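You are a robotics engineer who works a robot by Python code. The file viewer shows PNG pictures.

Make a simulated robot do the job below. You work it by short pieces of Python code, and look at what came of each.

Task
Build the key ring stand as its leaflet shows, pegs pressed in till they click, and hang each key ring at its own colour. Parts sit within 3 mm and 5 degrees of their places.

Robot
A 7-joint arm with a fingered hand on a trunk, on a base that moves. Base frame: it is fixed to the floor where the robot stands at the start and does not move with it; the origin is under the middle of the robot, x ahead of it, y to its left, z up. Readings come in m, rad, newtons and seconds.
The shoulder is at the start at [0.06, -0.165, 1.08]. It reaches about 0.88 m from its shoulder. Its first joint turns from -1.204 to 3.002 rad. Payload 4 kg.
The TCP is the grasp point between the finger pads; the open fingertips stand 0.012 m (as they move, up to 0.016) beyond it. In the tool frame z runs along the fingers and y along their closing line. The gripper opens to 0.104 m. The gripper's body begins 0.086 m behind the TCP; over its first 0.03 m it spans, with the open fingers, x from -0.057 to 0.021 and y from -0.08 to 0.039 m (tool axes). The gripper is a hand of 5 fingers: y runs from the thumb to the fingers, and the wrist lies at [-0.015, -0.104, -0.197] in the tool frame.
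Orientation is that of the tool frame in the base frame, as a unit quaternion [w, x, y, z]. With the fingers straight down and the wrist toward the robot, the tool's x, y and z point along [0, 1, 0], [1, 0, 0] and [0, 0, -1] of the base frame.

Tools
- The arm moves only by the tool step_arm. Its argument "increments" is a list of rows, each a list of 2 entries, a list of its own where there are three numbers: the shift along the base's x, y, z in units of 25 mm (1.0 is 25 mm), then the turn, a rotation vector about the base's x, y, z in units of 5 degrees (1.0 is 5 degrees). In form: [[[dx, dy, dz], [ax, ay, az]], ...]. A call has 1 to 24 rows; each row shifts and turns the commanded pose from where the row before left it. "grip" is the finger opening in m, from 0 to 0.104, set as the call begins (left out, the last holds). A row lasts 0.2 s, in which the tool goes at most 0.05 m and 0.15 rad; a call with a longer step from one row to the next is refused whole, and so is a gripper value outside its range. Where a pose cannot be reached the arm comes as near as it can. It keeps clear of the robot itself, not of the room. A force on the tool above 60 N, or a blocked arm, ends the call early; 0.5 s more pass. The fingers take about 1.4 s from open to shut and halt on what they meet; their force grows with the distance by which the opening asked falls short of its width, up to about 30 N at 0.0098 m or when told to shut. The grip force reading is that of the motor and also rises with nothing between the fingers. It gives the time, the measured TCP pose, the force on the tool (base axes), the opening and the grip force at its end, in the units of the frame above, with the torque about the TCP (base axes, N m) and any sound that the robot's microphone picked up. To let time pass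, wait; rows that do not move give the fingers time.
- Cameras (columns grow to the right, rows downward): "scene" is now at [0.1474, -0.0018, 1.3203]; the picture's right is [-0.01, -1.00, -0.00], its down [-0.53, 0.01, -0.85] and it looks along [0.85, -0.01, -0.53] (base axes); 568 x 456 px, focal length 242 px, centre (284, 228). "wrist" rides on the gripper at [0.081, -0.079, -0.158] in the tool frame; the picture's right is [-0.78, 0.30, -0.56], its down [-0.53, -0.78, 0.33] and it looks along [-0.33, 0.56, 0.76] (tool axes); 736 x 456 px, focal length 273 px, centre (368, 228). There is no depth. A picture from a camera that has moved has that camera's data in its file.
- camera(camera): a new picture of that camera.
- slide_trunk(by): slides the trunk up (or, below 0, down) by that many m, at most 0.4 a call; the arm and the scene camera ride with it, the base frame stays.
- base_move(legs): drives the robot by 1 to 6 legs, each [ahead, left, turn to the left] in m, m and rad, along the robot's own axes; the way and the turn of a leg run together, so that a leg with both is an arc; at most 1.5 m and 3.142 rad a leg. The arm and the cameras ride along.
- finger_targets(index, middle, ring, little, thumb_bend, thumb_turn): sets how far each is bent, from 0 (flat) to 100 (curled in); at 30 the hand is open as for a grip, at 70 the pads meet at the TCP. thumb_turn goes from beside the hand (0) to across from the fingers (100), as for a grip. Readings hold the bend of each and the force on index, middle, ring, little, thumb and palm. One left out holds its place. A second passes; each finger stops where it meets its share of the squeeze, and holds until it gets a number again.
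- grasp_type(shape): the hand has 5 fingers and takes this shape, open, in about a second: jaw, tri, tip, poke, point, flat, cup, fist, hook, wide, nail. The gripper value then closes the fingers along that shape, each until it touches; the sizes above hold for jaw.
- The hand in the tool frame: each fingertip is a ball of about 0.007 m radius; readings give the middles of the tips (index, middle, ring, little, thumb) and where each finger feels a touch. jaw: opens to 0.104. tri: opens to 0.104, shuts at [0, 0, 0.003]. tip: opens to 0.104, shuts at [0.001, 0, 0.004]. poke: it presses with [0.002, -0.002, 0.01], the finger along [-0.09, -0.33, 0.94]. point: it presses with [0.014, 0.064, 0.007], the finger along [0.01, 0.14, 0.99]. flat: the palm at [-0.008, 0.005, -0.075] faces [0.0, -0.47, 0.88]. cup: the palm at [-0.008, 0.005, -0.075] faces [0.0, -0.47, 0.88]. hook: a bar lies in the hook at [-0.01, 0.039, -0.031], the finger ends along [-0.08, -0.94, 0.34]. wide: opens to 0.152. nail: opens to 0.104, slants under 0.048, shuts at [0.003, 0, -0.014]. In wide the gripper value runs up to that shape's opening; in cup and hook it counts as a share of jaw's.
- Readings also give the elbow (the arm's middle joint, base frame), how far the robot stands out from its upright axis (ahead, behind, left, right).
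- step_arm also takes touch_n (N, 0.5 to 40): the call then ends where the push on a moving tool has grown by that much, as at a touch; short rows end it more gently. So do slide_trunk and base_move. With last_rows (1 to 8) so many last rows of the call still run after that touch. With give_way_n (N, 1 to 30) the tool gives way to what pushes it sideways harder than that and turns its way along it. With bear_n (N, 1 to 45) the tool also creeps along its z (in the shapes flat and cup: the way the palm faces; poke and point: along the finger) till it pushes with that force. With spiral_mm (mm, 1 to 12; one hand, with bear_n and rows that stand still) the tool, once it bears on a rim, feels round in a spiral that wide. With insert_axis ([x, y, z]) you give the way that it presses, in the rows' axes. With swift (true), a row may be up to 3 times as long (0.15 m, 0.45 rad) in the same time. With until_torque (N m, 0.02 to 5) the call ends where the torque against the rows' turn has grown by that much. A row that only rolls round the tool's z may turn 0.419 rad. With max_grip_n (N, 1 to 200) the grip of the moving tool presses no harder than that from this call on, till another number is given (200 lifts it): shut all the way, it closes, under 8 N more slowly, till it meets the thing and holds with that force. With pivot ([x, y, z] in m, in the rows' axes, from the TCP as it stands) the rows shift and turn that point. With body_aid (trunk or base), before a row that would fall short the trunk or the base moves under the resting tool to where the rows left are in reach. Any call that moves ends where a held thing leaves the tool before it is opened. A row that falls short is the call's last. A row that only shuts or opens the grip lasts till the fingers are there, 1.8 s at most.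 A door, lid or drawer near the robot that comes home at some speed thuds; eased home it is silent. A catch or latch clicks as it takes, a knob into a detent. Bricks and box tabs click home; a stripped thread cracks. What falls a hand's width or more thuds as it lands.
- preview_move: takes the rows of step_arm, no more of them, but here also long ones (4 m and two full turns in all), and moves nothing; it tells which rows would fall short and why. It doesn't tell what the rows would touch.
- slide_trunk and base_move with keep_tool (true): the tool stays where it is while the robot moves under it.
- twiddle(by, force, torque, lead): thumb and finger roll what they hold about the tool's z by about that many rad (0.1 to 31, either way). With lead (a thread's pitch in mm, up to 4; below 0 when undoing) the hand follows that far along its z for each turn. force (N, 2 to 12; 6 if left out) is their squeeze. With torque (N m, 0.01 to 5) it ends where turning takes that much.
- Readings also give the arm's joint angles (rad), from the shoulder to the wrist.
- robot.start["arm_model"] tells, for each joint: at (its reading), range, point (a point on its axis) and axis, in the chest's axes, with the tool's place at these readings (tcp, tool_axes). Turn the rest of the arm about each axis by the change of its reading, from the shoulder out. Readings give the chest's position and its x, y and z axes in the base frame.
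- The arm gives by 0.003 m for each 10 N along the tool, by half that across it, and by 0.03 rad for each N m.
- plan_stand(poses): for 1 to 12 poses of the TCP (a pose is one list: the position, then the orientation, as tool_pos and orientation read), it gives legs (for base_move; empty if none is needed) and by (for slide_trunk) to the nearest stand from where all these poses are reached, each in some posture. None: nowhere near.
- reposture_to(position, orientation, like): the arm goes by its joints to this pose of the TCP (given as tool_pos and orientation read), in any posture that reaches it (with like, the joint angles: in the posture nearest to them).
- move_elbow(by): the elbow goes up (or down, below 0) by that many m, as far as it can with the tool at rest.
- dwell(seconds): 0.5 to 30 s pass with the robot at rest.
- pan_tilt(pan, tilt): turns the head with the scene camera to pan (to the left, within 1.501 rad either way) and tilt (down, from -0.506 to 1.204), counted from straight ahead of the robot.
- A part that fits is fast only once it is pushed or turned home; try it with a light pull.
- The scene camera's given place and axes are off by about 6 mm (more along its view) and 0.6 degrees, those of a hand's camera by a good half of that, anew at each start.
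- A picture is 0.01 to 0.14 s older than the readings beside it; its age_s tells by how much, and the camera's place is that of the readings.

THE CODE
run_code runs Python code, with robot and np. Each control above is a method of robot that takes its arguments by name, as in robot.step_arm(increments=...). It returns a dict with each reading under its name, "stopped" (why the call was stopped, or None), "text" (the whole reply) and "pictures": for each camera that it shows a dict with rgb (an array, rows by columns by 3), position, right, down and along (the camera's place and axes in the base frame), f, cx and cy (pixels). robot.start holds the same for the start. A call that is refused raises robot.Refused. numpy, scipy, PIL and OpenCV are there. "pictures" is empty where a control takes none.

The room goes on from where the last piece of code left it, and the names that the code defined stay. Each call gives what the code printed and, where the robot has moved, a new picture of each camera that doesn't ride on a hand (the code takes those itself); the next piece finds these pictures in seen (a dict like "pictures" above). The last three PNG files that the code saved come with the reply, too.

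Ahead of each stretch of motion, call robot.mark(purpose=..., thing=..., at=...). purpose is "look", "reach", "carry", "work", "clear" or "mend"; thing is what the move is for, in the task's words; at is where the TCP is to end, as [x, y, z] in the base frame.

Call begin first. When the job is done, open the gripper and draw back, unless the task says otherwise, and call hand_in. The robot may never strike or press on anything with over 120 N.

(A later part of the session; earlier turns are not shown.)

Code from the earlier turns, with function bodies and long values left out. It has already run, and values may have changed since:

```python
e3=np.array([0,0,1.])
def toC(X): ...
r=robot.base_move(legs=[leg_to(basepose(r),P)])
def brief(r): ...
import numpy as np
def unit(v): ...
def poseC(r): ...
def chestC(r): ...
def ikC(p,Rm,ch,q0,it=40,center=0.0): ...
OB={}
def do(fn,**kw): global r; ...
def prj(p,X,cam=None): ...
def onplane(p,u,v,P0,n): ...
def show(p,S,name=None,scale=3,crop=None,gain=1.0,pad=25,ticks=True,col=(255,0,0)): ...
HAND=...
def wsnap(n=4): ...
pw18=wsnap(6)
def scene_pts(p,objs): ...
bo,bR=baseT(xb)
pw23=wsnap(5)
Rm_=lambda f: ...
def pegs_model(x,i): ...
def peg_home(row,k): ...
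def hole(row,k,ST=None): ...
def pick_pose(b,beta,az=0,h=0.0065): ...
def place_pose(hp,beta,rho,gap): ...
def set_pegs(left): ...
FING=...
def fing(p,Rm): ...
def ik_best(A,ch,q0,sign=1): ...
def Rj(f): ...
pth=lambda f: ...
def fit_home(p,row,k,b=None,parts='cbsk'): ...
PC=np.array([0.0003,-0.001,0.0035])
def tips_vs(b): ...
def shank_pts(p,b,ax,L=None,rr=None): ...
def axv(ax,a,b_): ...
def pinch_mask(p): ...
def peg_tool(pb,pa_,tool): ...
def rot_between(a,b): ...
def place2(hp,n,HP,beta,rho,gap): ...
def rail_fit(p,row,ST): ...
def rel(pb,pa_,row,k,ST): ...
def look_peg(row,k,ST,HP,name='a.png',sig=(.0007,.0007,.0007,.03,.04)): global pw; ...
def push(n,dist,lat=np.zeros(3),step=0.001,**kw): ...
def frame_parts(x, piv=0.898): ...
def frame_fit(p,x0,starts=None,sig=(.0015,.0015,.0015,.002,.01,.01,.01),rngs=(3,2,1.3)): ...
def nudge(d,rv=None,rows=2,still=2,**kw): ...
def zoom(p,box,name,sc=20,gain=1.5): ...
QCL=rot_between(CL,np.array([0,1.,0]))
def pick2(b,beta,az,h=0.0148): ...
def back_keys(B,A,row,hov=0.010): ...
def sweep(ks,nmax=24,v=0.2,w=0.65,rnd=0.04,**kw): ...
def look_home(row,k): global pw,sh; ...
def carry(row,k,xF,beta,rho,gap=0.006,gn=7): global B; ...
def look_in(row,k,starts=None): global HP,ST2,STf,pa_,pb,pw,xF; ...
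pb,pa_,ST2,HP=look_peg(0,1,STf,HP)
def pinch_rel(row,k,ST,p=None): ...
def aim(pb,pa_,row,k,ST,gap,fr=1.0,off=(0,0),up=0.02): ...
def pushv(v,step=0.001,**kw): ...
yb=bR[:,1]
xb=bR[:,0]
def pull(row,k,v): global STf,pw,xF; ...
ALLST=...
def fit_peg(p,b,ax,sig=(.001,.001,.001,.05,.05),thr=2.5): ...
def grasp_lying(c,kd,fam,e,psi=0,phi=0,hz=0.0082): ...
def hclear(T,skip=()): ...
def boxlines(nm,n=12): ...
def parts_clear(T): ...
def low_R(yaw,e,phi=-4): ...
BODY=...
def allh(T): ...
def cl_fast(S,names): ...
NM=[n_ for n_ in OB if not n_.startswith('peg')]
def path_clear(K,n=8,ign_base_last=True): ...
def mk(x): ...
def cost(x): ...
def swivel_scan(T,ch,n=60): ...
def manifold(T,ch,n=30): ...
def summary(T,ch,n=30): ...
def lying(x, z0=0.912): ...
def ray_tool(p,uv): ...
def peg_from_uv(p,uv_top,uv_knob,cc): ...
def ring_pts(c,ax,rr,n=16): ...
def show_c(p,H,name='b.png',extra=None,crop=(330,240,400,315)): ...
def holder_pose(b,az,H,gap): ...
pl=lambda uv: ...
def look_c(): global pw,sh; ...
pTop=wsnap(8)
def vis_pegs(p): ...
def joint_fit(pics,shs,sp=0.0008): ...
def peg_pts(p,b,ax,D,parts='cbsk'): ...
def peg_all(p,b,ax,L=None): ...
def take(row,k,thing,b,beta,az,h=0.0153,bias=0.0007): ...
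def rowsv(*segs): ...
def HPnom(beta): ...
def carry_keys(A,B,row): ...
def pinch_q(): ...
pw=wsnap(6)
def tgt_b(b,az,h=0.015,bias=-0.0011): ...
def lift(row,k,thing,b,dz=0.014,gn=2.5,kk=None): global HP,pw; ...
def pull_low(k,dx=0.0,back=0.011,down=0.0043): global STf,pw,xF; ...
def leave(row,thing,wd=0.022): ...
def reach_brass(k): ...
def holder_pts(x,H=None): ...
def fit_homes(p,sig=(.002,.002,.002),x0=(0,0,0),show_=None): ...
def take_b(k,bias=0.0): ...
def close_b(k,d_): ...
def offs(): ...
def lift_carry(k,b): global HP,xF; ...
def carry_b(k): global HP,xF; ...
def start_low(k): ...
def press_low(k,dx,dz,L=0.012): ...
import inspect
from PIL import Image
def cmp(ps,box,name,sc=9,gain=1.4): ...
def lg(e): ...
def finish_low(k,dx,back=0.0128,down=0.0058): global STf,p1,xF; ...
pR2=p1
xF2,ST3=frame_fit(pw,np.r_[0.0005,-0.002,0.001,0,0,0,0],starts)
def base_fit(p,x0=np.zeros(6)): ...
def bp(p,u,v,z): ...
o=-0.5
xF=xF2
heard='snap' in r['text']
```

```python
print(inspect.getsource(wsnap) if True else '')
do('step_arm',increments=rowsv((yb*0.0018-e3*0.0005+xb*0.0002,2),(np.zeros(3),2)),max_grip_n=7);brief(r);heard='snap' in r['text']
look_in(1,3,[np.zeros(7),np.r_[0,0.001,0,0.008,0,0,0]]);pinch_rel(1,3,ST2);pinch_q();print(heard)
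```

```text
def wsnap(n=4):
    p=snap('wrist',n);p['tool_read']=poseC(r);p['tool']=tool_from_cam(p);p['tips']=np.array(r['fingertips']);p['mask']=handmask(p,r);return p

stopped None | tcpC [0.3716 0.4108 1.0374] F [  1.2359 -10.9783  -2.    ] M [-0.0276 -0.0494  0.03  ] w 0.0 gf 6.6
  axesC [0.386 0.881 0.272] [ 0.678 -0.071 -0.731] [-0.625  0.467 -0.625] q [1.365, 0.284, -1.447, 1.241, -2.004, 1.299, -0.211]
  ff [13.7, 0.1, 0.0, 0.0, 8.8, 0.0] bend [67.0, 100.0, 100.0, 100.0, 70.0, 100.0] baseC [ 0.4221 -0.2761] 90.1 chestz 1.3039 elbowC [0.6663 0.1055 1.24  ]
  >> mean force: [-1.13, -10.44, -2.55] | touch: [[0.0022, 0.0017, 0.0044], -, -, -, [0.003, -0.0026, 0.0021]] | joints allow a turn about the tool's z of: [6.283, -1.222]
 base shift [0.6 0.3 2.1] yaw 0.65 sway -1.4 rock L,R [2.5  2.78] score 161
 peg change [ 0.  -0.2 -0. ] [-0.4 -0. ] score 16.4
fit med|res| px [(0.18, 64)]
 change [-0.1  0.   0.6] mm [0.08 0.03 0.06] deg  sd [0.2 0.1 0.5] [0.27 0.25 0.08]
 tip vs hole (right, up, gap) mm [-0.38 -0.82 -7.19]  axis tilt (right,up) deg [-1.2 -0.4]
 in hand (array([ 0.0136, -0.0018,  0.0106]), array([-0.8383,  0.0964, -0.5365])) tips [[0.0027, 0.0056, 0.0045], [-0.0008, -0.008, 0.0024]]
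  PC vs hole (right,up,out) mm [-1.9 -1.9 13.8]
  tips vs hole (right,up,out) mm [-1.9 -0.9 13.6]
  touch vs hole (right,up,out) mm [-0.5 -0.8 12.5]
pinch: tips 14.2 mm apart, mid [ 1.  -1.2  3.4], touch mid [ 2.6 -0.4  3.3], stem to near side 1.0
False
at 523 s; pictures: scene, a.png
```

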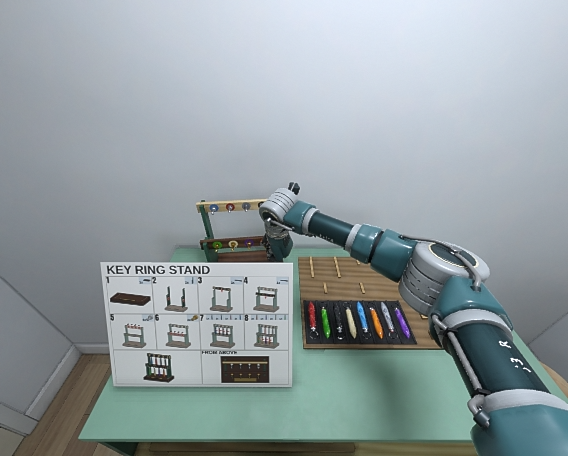

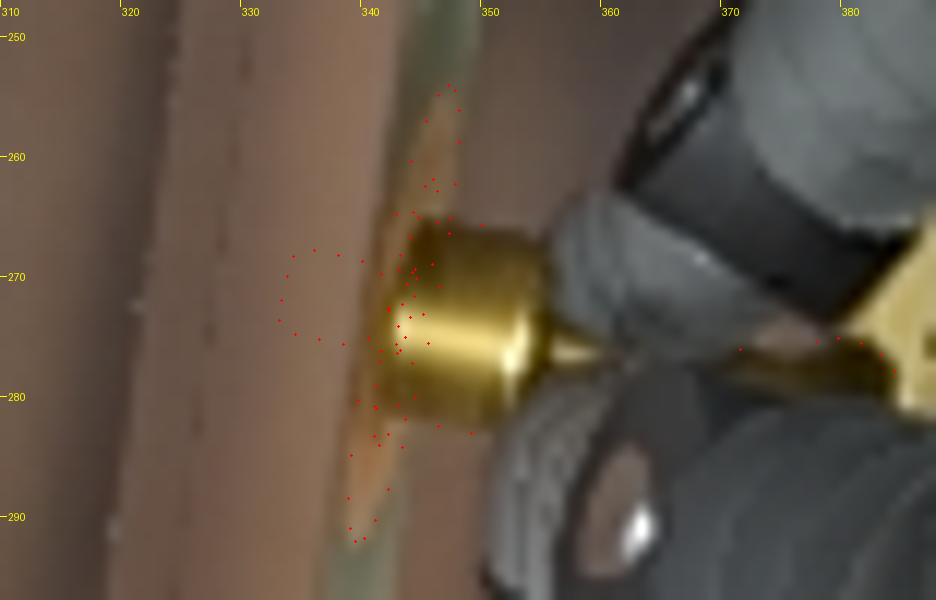

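```python
back,down,dx=0.0160,0.0050,0.0036
do('step_arm',increments=rowsv((-yb*0.005-e3*0.0005,2),(-yb*0.007-e3*(down-0.0005)+xb*dx,3),(-yb*(back-0.012),2),(np.zeros(3),2)),max_grip_n=6);brief(r)
pw=wsnap(4);zoom(pw,(322,250,392,300),'b.png',12)
xF,STf=frame_fit(pw,np.r_[xF[:4],0,0,0],[np.r_[0,dy,0,0,s_,a,b_] for dy in (0,-0.002) for s_ in (0,.012,-.012) for a,b_ in ((0,0),(.015,.015),(0,-0.02),(0.035,0),(.035,.035))]);pinch_rel(1,3,STf)
```

```text
stopped None | tcpC [0.3747 0.4008 1.0347] F [-0.8187  2.1586 -0.4   ] M [ 0.0247 -0.0138  0.    ] w 0.0 gf 5.9
  axesC [0.391 0.879 0.274] [ 0.676 -0.072 -0.733] [-0.625  0.472 -0.622] q [1.354, 0.325, -1.454, 1.323, -2.025, 1.3, -0.162]
  ff [4.5, 0.0, 0.0, 0.0, 4.5, 0.0] bend [68.0, 98.0, 100.0, 100.0, 70.0, 100.0] baseC [ 0.4221 -0.276 ] 90.1 chestz 1.3051 elbowC [0.6779 0.103  1.2354]
  >> mean force: [-0.07, 2.05, -0.51] | touch: [[0.0021, 0.0006, 0.0025], -, -, -, [0.0023, -0.0027, 0.0027]] | joints allow a turn about the tool's z of: [6.283, -1.222]
 base shift [ 0.2 -1.9  2.5] yaw 0.68 sway 0.16 rock L,R [ 0.25 -1.22] score 143
  PC vs hole (right,up,out) mm [-2.5 -2.9 15.9]
  tips vs hole (right,up,out) mm [-3.  -2.  16.7]
  touch vs hole (right,up,out) mm [-1.3 -1.1 15.1]
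at 525 s; pictures: scene, b.png
```

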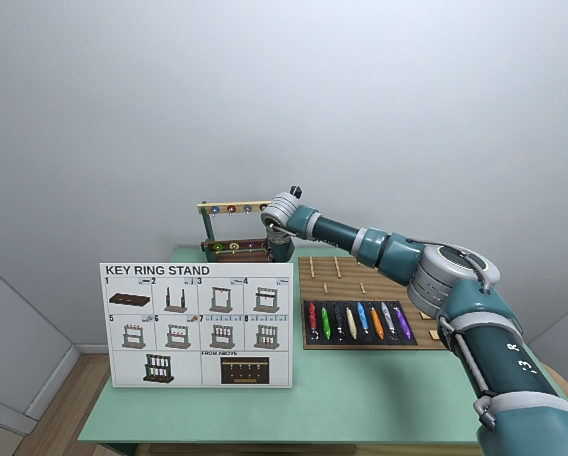

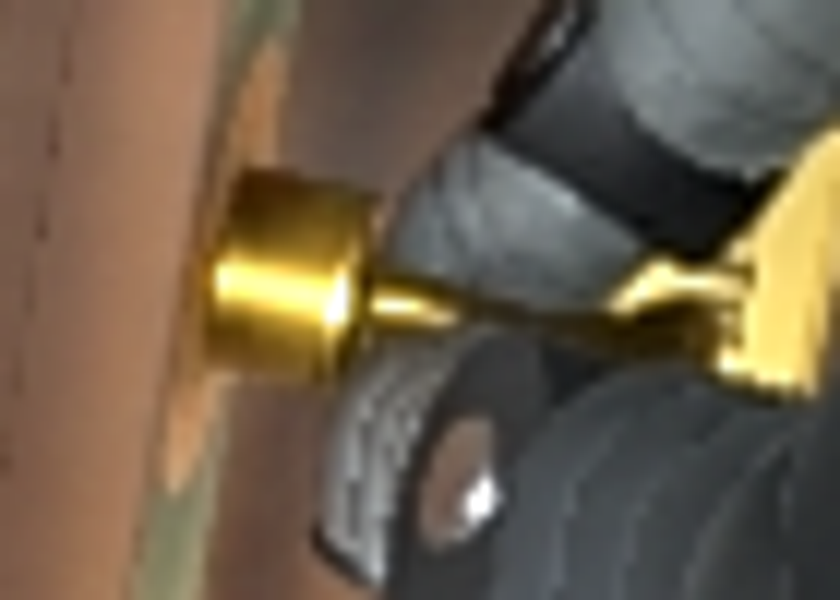

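```python
do('step_arm',increments=rowsv((yb*0.0032+e3*0.0003,2)),max_grip_n=4);brief(r)
leave(1,'brass peg');p1=wsnap(4)
xF,STf=frame_fit(p1,np.r_[0.0005,-.001,.001,0.011,0,0,0],ALLST)
show(p1,scene_pts(p1,STf),'c.png',scale=2.2,crop=(150,60,560,456),gain=1.3)
hp,n=hole(1,3);OB['bp3']=(hp+n*0.0155,bR.copy(),np.array([0.005,0.0155,0.005]))
pR3=p1
Image.fromarray(p1['rgb']).resize((1472,912),Image.BICUBIC).save('a.png')
```

```text
stopped None | tcpC [0.3749 0.4016 1.0352] F [-0.6553  1.5813 -0.8   ] M [ 0.0343 -0.0111 -0.03  ] w 0.0 gf 3.2
  axesC [0.389 0.879 0.276] [ 0.676 -0.069 -0.734] [-0.626  0.472 -0.621] q [1.356, 0.319, -1.452, 1.311, -2.021, 1.299, -0.171]
  ff [3.7, 0.0, 0.0, 0.1, 3.2, 0.0] bend [68.0, 99.0, 100.0, 100.0, 69.0, 100.0] baseC [ 0.4221 -0.2761] 90.0 chestz 1.3051 elbowC [0.676  0.1033 1.2358]
  >> touch: [[0.0025, 0.0011, 0.0025], -, -, -, [0.0021, -0.0029, 0.0021]] | joints allow a turn about the tool's z of: [6.283, -1.222]
stopped None | tcpC [0.3997 0.3967 1.0566] F [ 0.1906 -0.6736  0.1   ] M [0.0056 0.0536 0.01  ] w 0.0236 gf 0.1
  axesC [0.392 0.878 0.276] [ 0.676 -0.071 -0.734] [-0.624  0.474 -0.621] q [1.382, 0.393, -1.433, 1.389, -1.995, 1.333, -0.176]
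  ff [0.0, 0.0, 0.0, 0.0, 0.0, 0.1] bend [61.0, 93.0, 95.0, 96.0, 61.0, 100.0] baseC [ 0.4221 -0.276 ] 90.1 chestz 1.3035 elbowC [0.6988 0.0966 1.2458]
  >> joints allow a turn about the tool's z of: [6.283, -1.222]
 base shift [-0.6 -1.   1.4] yaw 0.7 sway 0.08 rock L,R [0.05 0.17] score 169
at 528 s; pictures: scene, c.png, a.png
```

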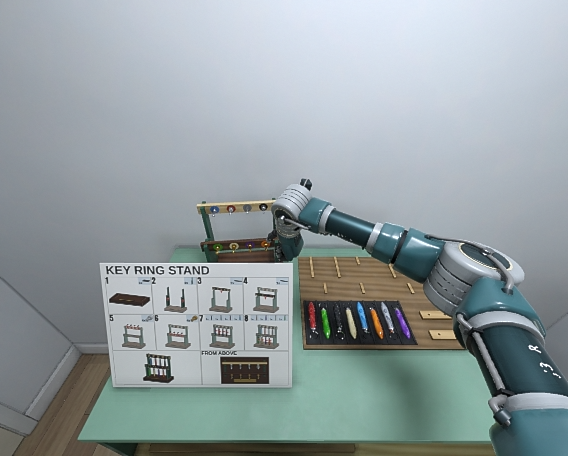

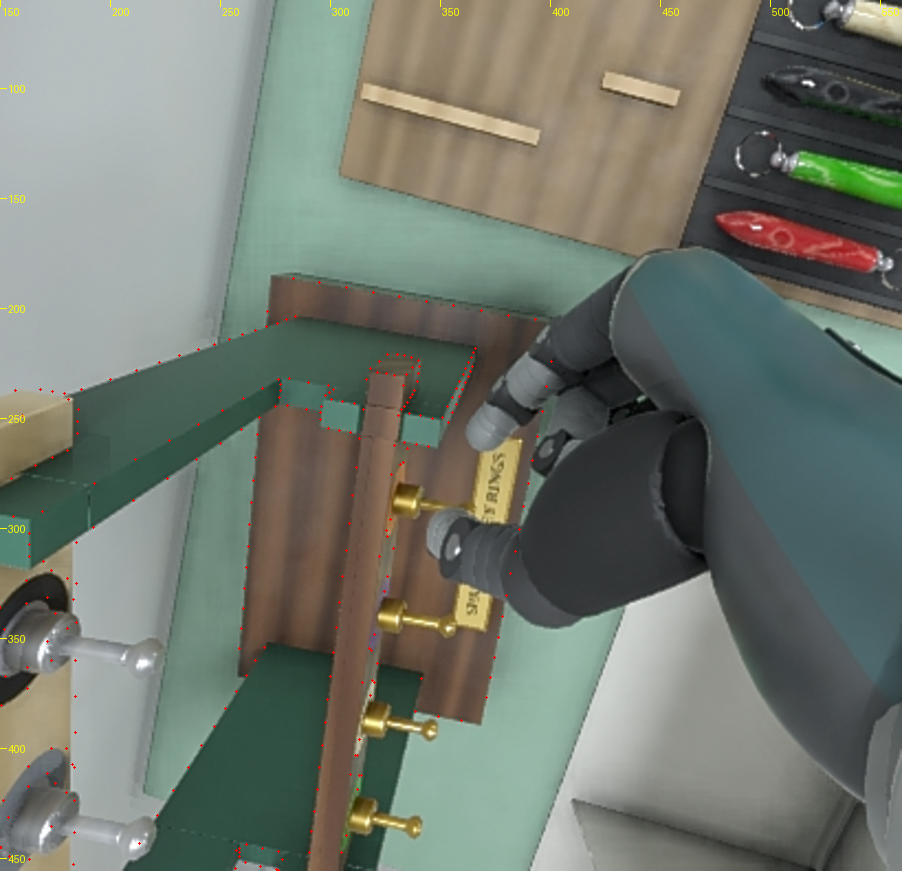

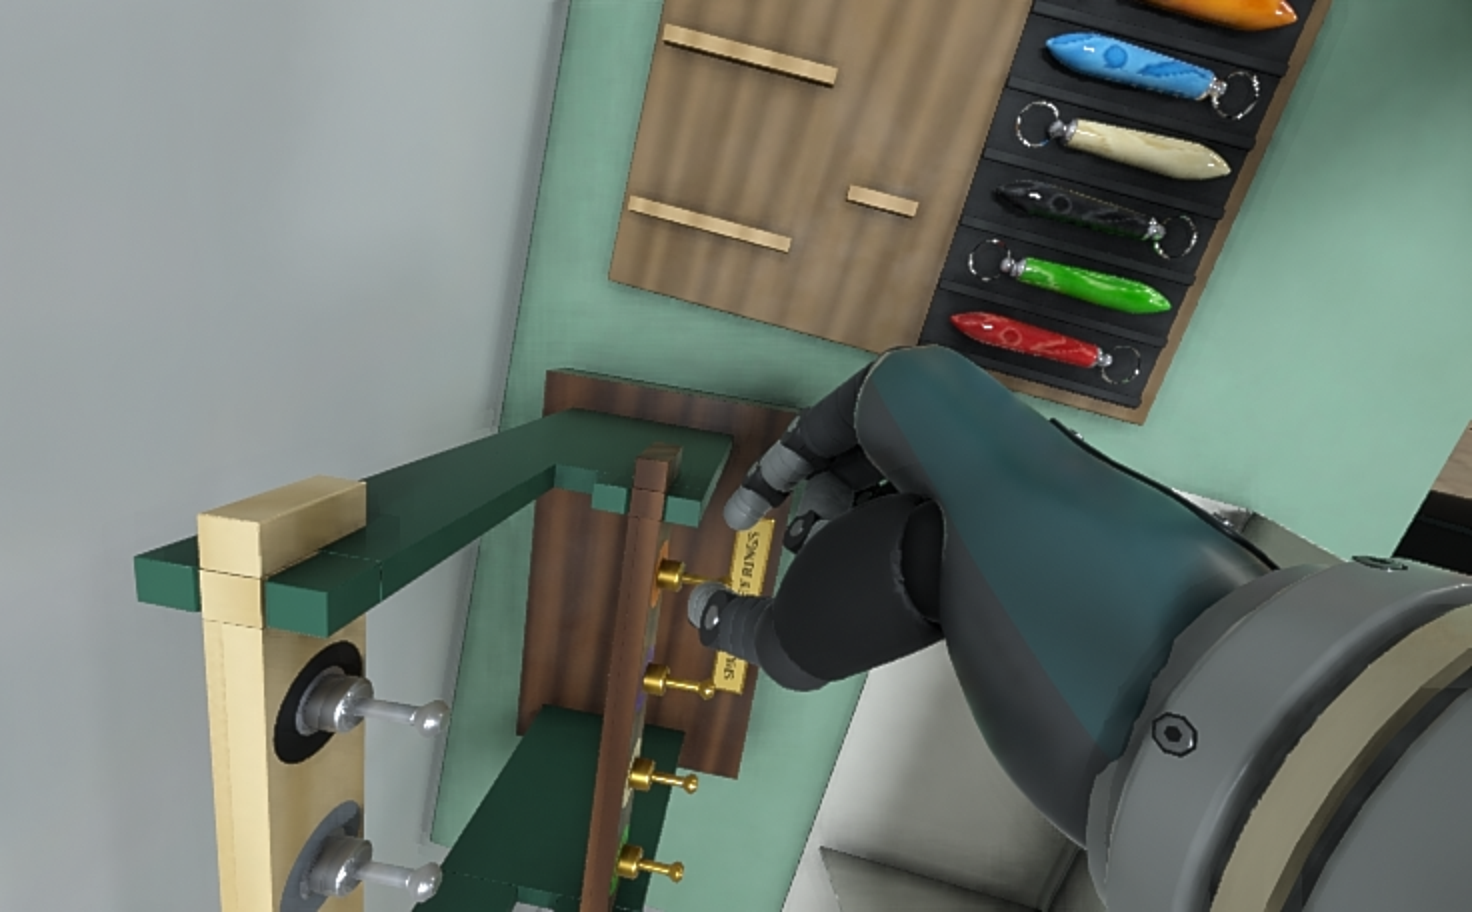

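```python
p=wsnap(8);pR3=p
zoom(p,(460,0,660,215),'a.png',5,1.3)
for nm in ['pw18','pw23','pTop']:
    q=globals()[nm];print(nm,q.keys(), q.get('position'), q.get('along'))
print({k:(np.round(v[0],4),np.round(v[2],4)) for k,v in OB.items()})
```

```text
pw18 dict_keys(['position', 'right', 'down', 'along', 'f', 'cx', 'cy', 'age_s', 'rgb', 'tool_read', 'tool', 'tips', 'mask', '_f']) [ 0.8663 -0.2253  1.1902] [ 0.4694  0.4449 -0.7627]
pw23 dict_keys(['position', 'right', 'down', 'along', 'f', 'cx', 'cy', 'age_s', 'rgb', 'tool_read', 'tool', 'tips', 'mask', '_f']) [ 1.0949 -0.2764  1.1485] [ 0.5055  0.3994 -0.7649]
pTop dict_keys(['position', 'right', 'down', 'along', 'f', 'cx', 'cy', 'age_s', 'rgb', 'tool_read', 'tool', 'tips', 'mask', '_f']) [ 1.1822 -0.41    1.0801] [-0.0133  0.6351 -0.7722]
{'counter': (array([0.5375, 0.279 , 0.8705]), array([0.5375, 0.291 , 0.0105])), 'wall': (array([0.5   , 0.6375, 1.25  ]), array([1.5   , 0.0625, 1.25  ])), 'tray': (array([0.755 , 0.3325, 0.8895]), array([0.275 , 0.1675, 0.0095])), 'leaflet': (array([0.236 , 0.1635, 1.014 ]), array([0.211, 0.003, 0.153])), 'PL0': (array([0.1922, 0.4429, 0.9684]), array([0.08 , 0.05 , 0.005])), 'PL1': (array([0.1898, 0.4728, 1.0164]), array([0.128, 0.02 , 0.005])), 'PR0': (array([0.4015, 0.4593, 0.9684]), array([0.08 , 0.05 , 0.005])), 'PR1': (array([0.3992, 0.4892, 1.0164]), array([0.128, 0.02 , 0.005])), 'base': (array([0.2978, 0.4389, 0.897 ]), array([0.13 , 0.08 , 0.016])), 'toprail': (array([0.2939, 0.4798, 1.1295]), array([0.122, 0.015, 0.006])), 'lowrail': (array([0.2987, 0.42  , 1.0337]), array([0.122, 0.015, 0.006])), 'rings': (array([0.632, 0.25 , 0.896]), array([0.145, 0.065, 0.016])), 'sp0': (array([0.2239, 0.4522, 1.1295]), array([0.005 , 0.0155, 0.005 ])), 'sp1': (array([0.2717, 0.456 ,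 1.1295]), array([0.005 , 0.0155, 0.005 ])), 'sp2': (array([0.3196, 0.4599, 1.1295]), array([0.005 , 0.0155, 0.005 ])), 'foot': (array([0.237 , 0.1825, 0.8835]), array([0.211 , 0.0925, 0.0025])), 'ribR': (array([0.3635, 0.2175, 0.9819]), array([0.003, 0.02 , 0.107])), 'ribL': (array([0.109 , 0.2175, 0.9819]), array([0.003, 0.02 , 0.107])), 'sp3': (array([0.3674, 0.4637, 1.1295]), array([0.005 , 0.0155, 0.005 ])), 'bp0': (array([0.2287, 0.3924, 1.0337]), array([0.005 , 0.0155, 0.005 ])), 'bp1': (array([0.2765, 0.3962, 1.0337]), array([0.005 , 0.0155, 0.005 ])), 'bp2': (array([0.3244, 0.4   , 1.0337]), array([0.005 , 0.0155, 0.005 ])), 'bp3': (array([0.3722, 0.4039, 1.0337]), array([0.005 , 0.0155, 0.005 ]))}
at 528 s; pictures: a.png
```

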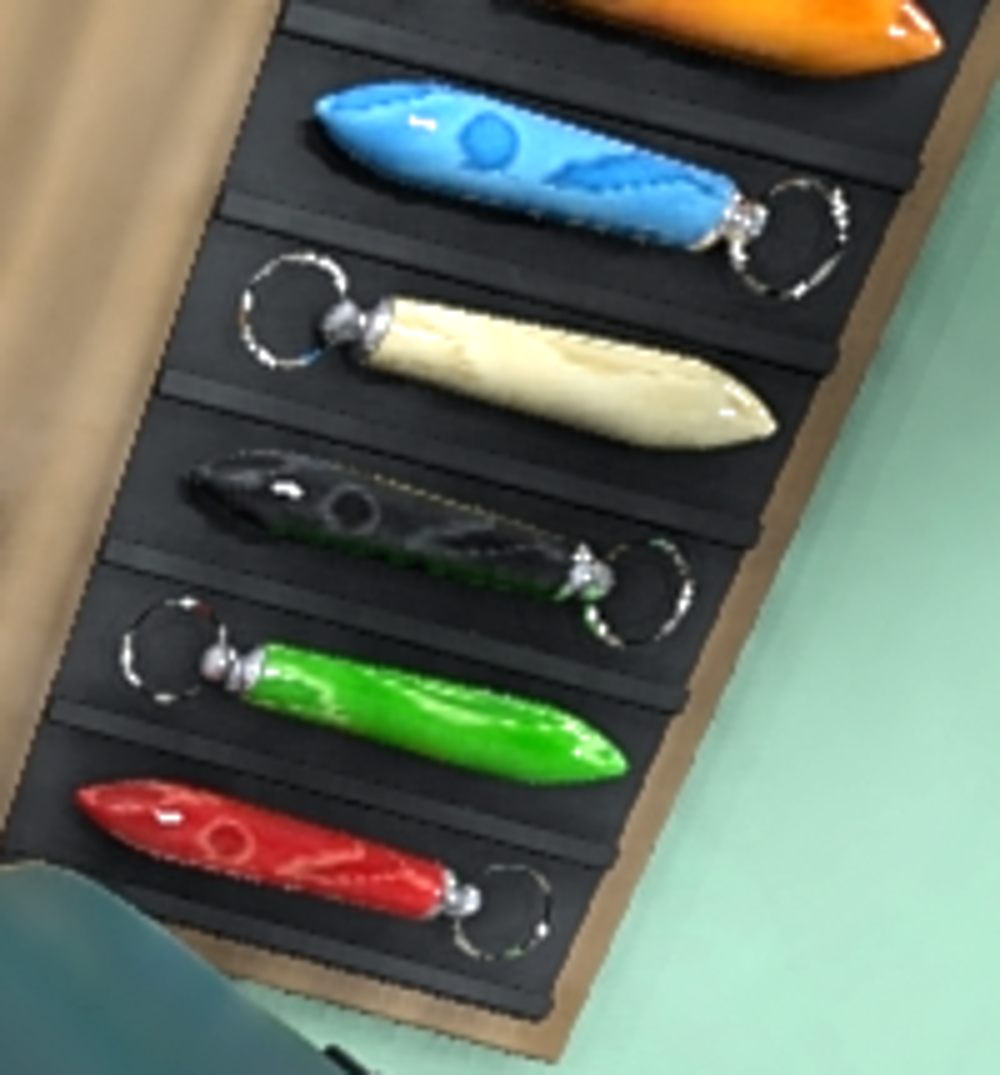

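```python
TR=np.array([[0.487,0.185,0.9],[0.777,0.185,0.9],[0.777,0.315,0.9],[0.487,0.315,0.9]])
for nm,fn in (('pw18','a.png'),('pw23','b.png'),('pTop','c.png')):
    q=globals()[nm];uv=prj(q,TR);print(nm,toC(q['position']),uv.round())
    x0,y0=np.maximum(uv.min(0)-8,0).astype(int);x1,y1=np.minimum(uv.max(0)+8,[736,456]).astype(int)
    sc=max(2,int(1400/max(x1-x0,y1-y0)))
    zoom(q,(x0,y0,x1,y1),fn,sc,1.4);print((x0,y0,x1,y1),sc)
```

```text
pw18 [0.5191 0.2654 1.1902] [[ 16. 461.]
 [382. 539.]
 [411. 389.]
 [170. 273.]]
(np.int64(7), np.int64(265), np.int64(418), np.int64(456)) 3
pw23 [0.7529 0.2784 1.1485] [[-2405.   486.]
 [  112.   541.]
 [  230.   307.]
 [ -517.    41.]]
(np.int64(0), np.int64(32), np.int64(238), np.int64(456)) 3
pTop [0.8733 0.1736 1.0801] [[-96. 165.]
 [196. 338.]
 [314. 203.]
 [ 81. 101.]]
(np.int64(0), np.int64(93), np.int64(322), np.int64(345)) 4
at 528 s; pictures: a.png, b.png, c.png
```

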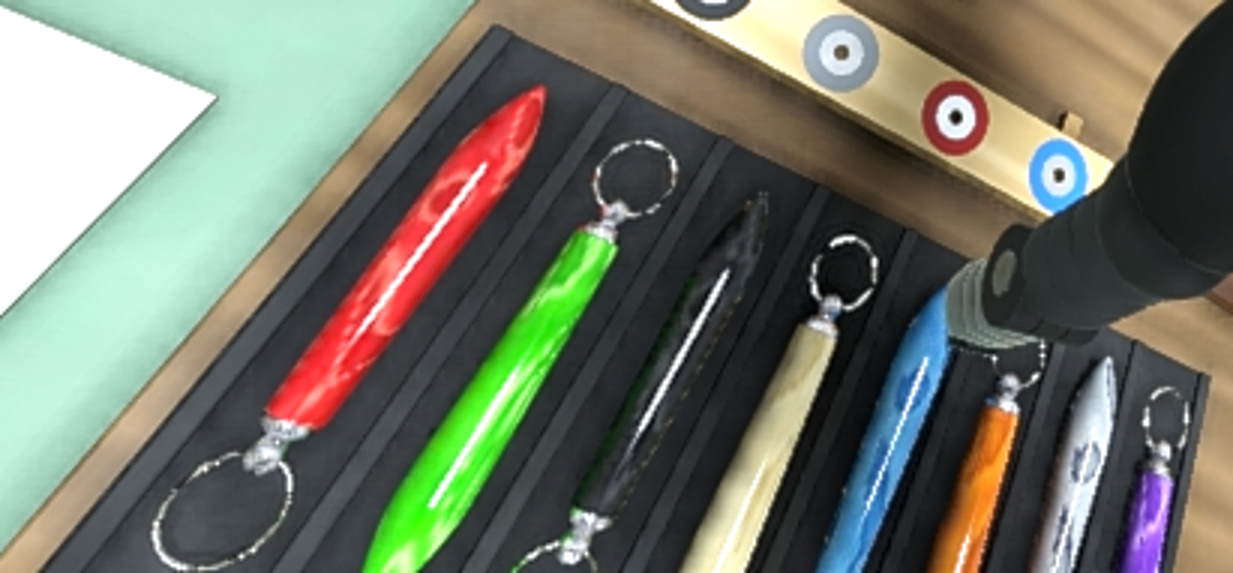

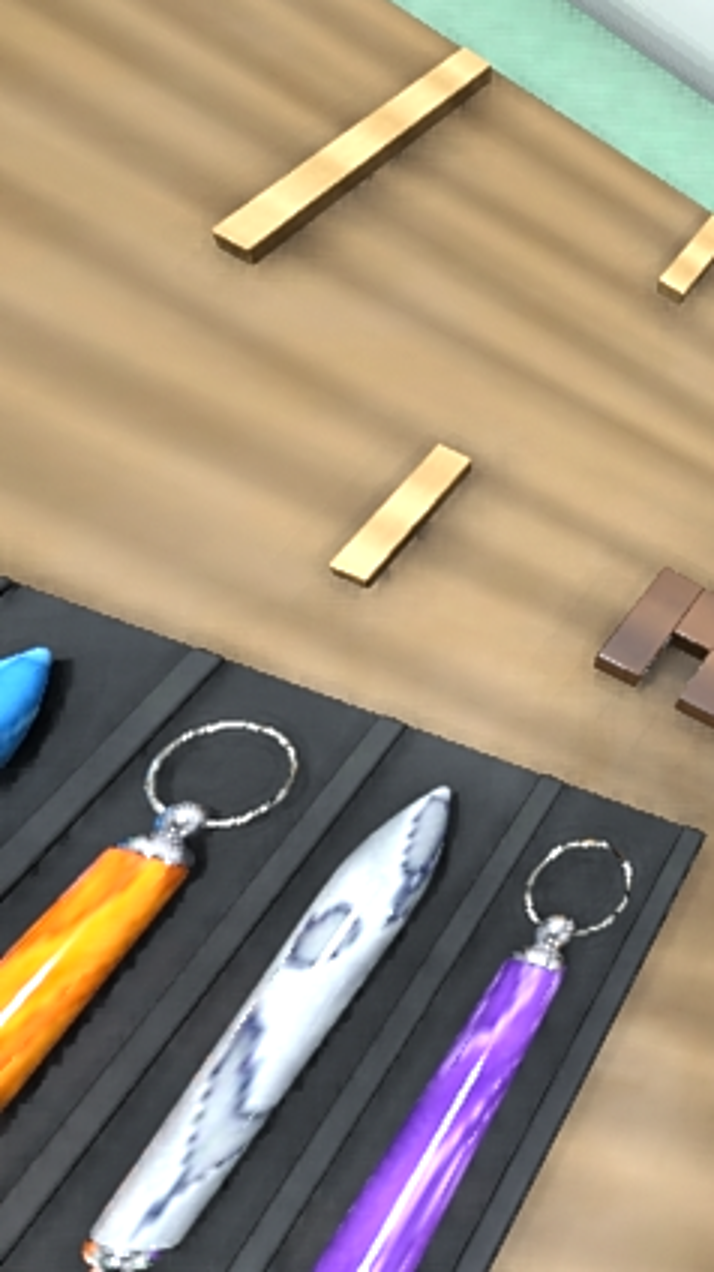

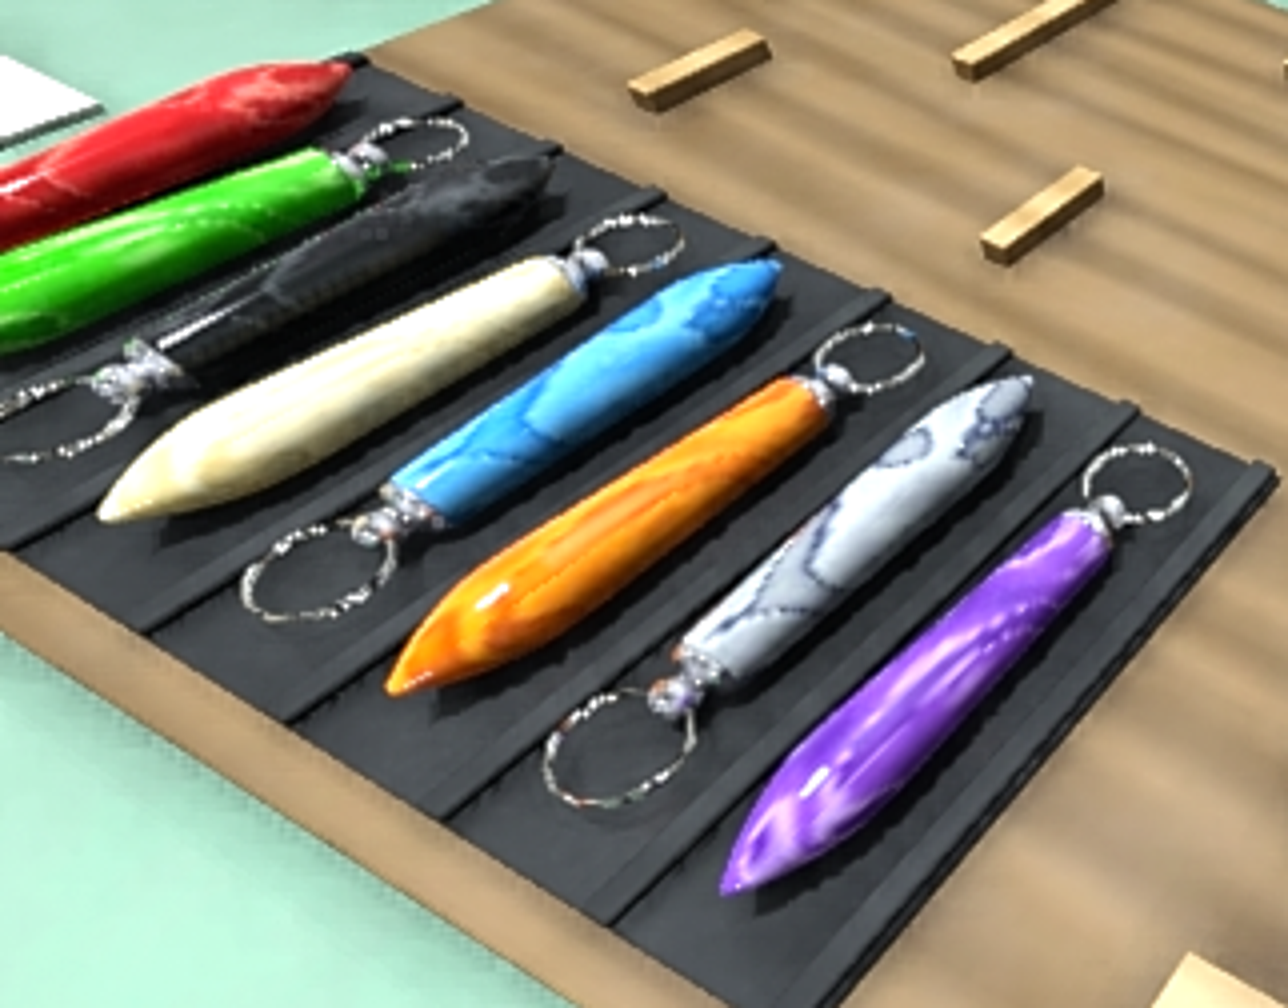

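```python
from scipy.optimize import least_squares, minimize
from scipy.ndimage import gaussian_filter, map_coordinates
VW={'R3':(pR3,460,0,5),'18':(pw18,7,265,3),'23':(pw23,0,32,3),'T':(pTop,0,93,4)}
obs={('blue','tip'):{'R3':(315,105),'23':(48,651),'T':(781,264)},('blue','ball'):{'R3':(750,219),'T':(370,529)},
('cream','tip'):{'R3':(776,427),'T':(98,517)},('cream','ball'):{'R3':(340,322),'18':(832,307),'T':(592,263)},
('black','tip'):{'R3':(185,478),'18':(765,192),'T':(552,161)},('black','ball'):{'R3':(597,578),'18':(573,550),'T':(115,382)},
('green','tip'):{'R3':(630,768)},('green','ball'):{'R3':(218,660),'18':(616,212),'T':(370,153)},
('red','tip'):{'R3':(77,797),'18':(543,87),'T':(352,69)},('red','ball'):{'R3':(465,900),'18':(260,457)},
('orange','tip'):{'R3':(943,45),'T':(388,692)},('orange','ball'):{'18':(1009,383),'23':(182,820),'T':(836,379)},
('grey','tip'):{'18':(1108,355),'23':(448,788),'T':(1031,378)},('grey','ball'):{'T':(670,698)},
('purple','tip'):{'T':(722,893)},('purple','ball'):{'18':(1162,452),'23':(558,930),'T':(1112,510)}}
def px(vn,uv): p,x0,y0,sc=VW[vn];return np.array([x0+uv[0]/sc-0.5,y0+uv[1]/sc-0.5])
KP={}
for key,o in obs.items():
    vn=list(o)[0];X0=bp(VW[vn][0],*px(vn,o[vn]),0.902)
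    f=lambda X:np.r_[np.concatenate([prj(VW[v][0],X)[0]-px(v,uv) for v,uv in o.items()]),(X[2]-0.902)/0.02*(1 if len(o)>1 else 100)]
    s=least_squares(f,X0,x_scale=0.001);KP[key]=s.x;print(key,(s.x*1000).round(1),s.fun[:-1].round(1))
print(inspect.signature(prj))
```

```text
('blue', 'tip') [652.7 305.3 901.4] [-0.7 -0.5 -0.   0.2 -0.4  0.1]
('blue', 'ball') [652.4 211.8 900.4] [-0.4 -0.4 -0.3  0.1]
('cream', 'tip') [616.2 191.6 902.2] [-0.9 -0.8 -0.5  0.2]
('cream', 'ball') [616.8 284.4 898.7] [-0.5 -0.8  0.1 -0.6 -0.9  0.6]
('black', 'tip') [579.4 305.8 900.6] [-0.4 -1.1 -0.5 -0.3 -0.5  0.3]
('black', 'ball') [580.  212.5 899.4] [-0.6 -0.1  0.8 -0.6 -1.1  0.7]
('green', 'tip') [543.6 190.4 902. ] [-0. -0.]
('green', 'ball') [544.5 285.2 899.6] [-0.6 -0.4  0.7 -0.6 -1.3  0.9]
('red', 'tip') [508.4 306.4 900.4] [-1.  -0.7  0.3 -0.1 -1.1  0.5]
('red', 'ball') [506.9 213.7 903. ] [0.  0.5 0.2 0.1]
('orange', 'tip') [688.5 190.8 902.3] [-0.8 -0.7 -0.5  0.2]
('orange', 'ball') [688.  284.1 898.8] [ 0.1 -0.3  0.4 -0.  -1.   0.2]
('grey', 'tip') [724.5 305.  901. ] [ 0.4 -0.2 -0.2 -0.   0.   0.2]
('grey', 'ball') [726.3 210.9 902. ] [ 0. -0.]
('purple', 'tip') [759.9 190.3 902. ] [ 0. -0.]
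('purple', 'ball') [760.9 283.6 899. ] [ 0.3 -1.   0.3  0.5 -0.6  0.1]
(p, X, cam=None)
at 528 s; pictures: none, as the robot has not moved
```

```python
def ridge(p):
    if '_rg' not in p:
        g=p['rgb'].astype(float).mean(2);p['_rg']=np.sqrt(np.clip(gaussian_filter(g,0.6)-gaussian_filter(g,2.0),0,60))
    return p['_rg']
ths=np.radians(np.arange(35,326,6))
def ringP(ball,ax,x):
    # x: dist ball->centre, radius, lateral, droop, roll
    sx=np.cross(ax,e3);sx=unit(sx);up=np.cross(sx,ax)
    a=unit(ax+sx*x[2]-up*x[3]);s2=unit(np.cross(a,e3));u2=np.cross(s2,a);s2=s2*np.cos(x[4])+u2*np.sin(x[4])
    c=ball+a*x[0]
    return c-np.outer(np.cos(ths),a)*x[1]+np.outer(np.sin(ths),s2)*x[1]
RF={}
for col in ['red','green','black','cream','blue','orange','grey','purple']:
    ball=KP[(col,'ball')].copy();ball[2]=0.899 if col in('grey',) else ball[2];ax=unit(KP[(col,'ball')]-KP[(col,'tip')]);ax[2]=-0.024
    o=obs[(col,'ball')]
    def sc_(x):
        t=0
        for v,uv in o.items():
            p=VW[v][0];off=px(v,uv)-prj(p,ball)[0];U=prj(p,ringP(ball,ax,x))+off
            t+=map_coordinates(ridge(p),[U[:,1],U[:,0]],order=1).mean()
        return -t/len(o)
    best=None
    for d0 in (0.009,0.0105):
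      for dr in (0,0.25):
        for ro in (-0.3,0,0.3):
            x0=np.array([d0,0.0105,0,dr,ro]);S=np.array([.001,.001,.1,.1,.1])
            s=minimize(lambda y:sc_(x0+y*S),np.zeros(5),method='Nelder-Mead',options=dict(initial_simplex=np.r_[np.zeros((1,5)),np.eye(5)*0.7],xatol=.01,fatol=1e-3))
            if best is None or s.fun<best[0]: best=(s.fun,x0+s.x*S)
    x=best[1];RF[col]=x;print(col,list(o),'dist %.1f R %.1f lat %.1f droop %.1f roll %.1f'%(x[0]*1000,x[1]*1000,*np.degrees(x[2:])),round(best[0],2))
```

```text
red ['R3', '18'] dist 10.3 R 10.6 lat -3.8 droop 8.2 roll -3.3 -3.45
green ['R3', '18', 'T'] dist 10.1 R 10.4 lat -1.1 droop 5.9 roll 2.4 -3.73
black ['R3', '18', 'T'] dist 9.7 R 11.0 lat 3.8 droop 1.7 roll 6.0 -2.35
cream ['R3', '18', 'T'] dist 10.0 R 10.5 lat -0.3 droop 1.4 roll -0.4 -4.83
blue ['R3', 'T'] dist 10.3 R 10.2 lat 4.3 droop 5.8 roll -4.4 -3.56
orange ['18', '23', 'T'] dist 10.2 R 10.5 lat 2.2 droop 1.3 roll -0.1 -4.29
grey ['T'] dist 9.9 R 10.3 lat -0.7 droop -0.3 roll 0.3 -4.62
purple ['18', '23', 'T'] dist 9.8 R 10.5 lat -2.0 droop 2.4 roll -1.4 -4.78
at 528 s; pictures: none, as the robot has not moved
```

```python
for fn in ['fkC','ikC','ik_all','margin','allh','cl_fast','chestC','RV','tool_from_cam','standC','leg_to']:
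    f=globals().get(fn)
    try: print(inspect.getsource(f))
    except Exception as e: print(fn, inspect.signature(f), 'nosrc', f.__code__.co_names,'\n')
print(np.round(HAND,3));print(np.round(FING,4));print(np.round(BODY,3));print(NM);print(chestC(r));print(PC,QCL)
import time;t0=time.time();ikC(*poseC(r),chestC(r),np.array(r['joint angles'])+0.1);print(time.time()-t0)
```

```text
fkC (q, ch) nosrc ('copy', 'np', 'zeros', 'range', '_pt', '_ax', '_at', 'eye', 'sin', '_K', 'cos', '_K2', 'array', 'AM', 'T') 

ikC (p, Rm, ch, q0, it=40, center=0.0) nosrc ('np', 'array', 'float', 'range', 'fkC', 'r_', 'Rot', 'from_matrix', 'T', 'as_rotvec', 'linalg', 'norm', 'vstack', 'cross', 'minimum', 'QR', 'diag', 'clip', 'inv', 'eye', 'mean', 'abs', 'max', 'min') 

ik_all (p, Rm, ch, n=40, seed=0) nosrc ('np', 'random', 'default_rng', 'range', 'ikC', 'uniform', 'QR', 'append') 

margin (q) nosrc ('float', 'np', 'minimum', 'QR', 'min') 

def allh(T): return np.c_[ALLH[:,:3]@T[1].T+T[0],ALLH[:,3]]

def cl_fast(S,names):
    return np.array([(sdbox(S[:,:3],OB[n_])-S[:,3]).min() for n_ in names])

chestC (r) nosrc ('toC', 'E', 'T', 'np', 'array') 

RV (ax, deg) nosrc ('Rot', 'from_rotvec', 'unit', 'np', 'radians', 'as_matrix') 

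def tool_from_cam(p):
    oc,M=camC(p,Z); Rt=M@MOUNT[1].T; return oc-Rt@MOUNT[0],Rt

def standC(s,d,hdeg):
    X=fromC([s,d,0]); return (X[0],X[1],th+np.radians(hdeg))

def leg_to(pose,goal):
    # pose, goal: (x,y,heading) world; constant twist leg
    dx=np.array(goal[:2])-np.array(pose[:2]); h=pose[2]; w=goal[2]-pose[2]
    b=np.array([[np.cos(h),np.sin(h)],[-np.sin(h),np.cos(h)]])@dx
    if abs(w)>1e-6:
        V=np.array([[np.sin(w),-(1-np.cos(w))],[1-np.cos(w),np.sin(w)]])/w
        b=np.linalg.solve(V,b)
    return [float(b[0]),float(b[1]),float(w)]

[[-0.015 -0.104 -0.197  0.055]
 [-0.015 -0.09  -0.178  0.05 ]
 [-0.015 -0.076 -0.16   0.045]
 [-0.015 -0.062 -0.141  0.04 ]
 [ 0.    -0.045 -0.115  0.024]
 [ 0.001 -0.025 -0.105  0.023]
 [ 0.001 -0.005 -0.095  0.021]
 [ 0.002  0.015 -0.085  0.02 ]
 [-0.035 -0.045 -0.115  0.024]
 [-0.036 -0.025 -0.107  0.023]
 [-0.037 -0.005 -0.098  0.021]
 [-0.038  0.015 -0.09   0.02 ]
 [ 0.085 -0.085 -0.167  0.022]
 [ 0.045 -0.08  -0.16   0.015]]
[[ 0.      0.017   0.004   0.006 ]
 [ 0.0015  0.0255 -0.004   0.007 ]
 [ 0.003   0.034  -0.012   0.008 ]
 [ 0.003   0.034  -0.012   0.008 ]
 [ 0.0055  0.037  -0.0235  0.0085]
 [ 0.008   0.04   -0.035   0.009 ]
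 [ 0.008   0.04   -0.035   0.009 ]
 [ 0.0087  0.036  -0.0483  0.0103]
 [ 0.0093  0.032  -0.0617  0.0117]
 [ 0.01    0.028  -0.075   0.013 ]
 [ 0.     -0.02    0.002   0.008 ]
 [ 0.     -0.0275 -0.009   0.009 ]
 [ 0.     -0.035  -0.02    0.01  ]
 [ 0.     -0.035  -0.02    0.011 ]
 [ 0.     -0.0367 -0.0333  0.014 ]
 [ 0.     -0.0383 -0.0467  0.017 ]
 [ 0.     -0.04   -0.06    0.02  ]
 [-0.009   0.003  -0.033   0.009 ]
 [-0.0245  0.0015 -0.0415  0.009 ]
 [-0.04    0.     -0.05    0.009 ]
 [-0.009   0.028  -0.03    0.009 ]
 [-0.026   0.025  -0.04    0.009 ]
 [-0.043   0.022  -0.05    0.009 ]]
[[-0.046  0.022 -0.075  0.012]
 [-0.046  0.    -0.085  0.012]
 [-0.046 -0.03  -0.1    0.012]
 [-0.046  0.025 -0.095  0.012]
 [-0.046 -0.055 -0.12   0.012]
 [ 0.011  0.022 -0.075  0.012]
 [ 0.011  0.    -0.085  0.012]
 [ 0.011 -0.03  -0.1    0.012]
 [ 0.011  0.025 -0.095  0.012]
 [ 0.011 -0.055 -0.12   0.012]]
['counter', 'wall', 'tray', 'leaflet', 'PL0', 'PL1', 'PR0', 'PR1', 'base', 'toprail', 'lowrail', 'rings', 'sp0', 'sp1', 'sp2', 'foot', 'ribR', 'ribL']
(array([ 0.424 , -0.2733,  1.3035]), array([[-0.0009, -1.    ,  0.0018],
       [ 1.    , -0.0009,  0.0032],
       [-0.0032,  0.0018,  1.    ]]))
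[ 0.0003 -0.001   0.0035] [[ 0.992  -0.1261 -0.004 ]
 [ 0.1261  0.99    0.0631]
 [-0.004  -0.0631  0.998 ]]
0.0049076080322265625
at 528 s; pictures: none, as the robot has not moved
```

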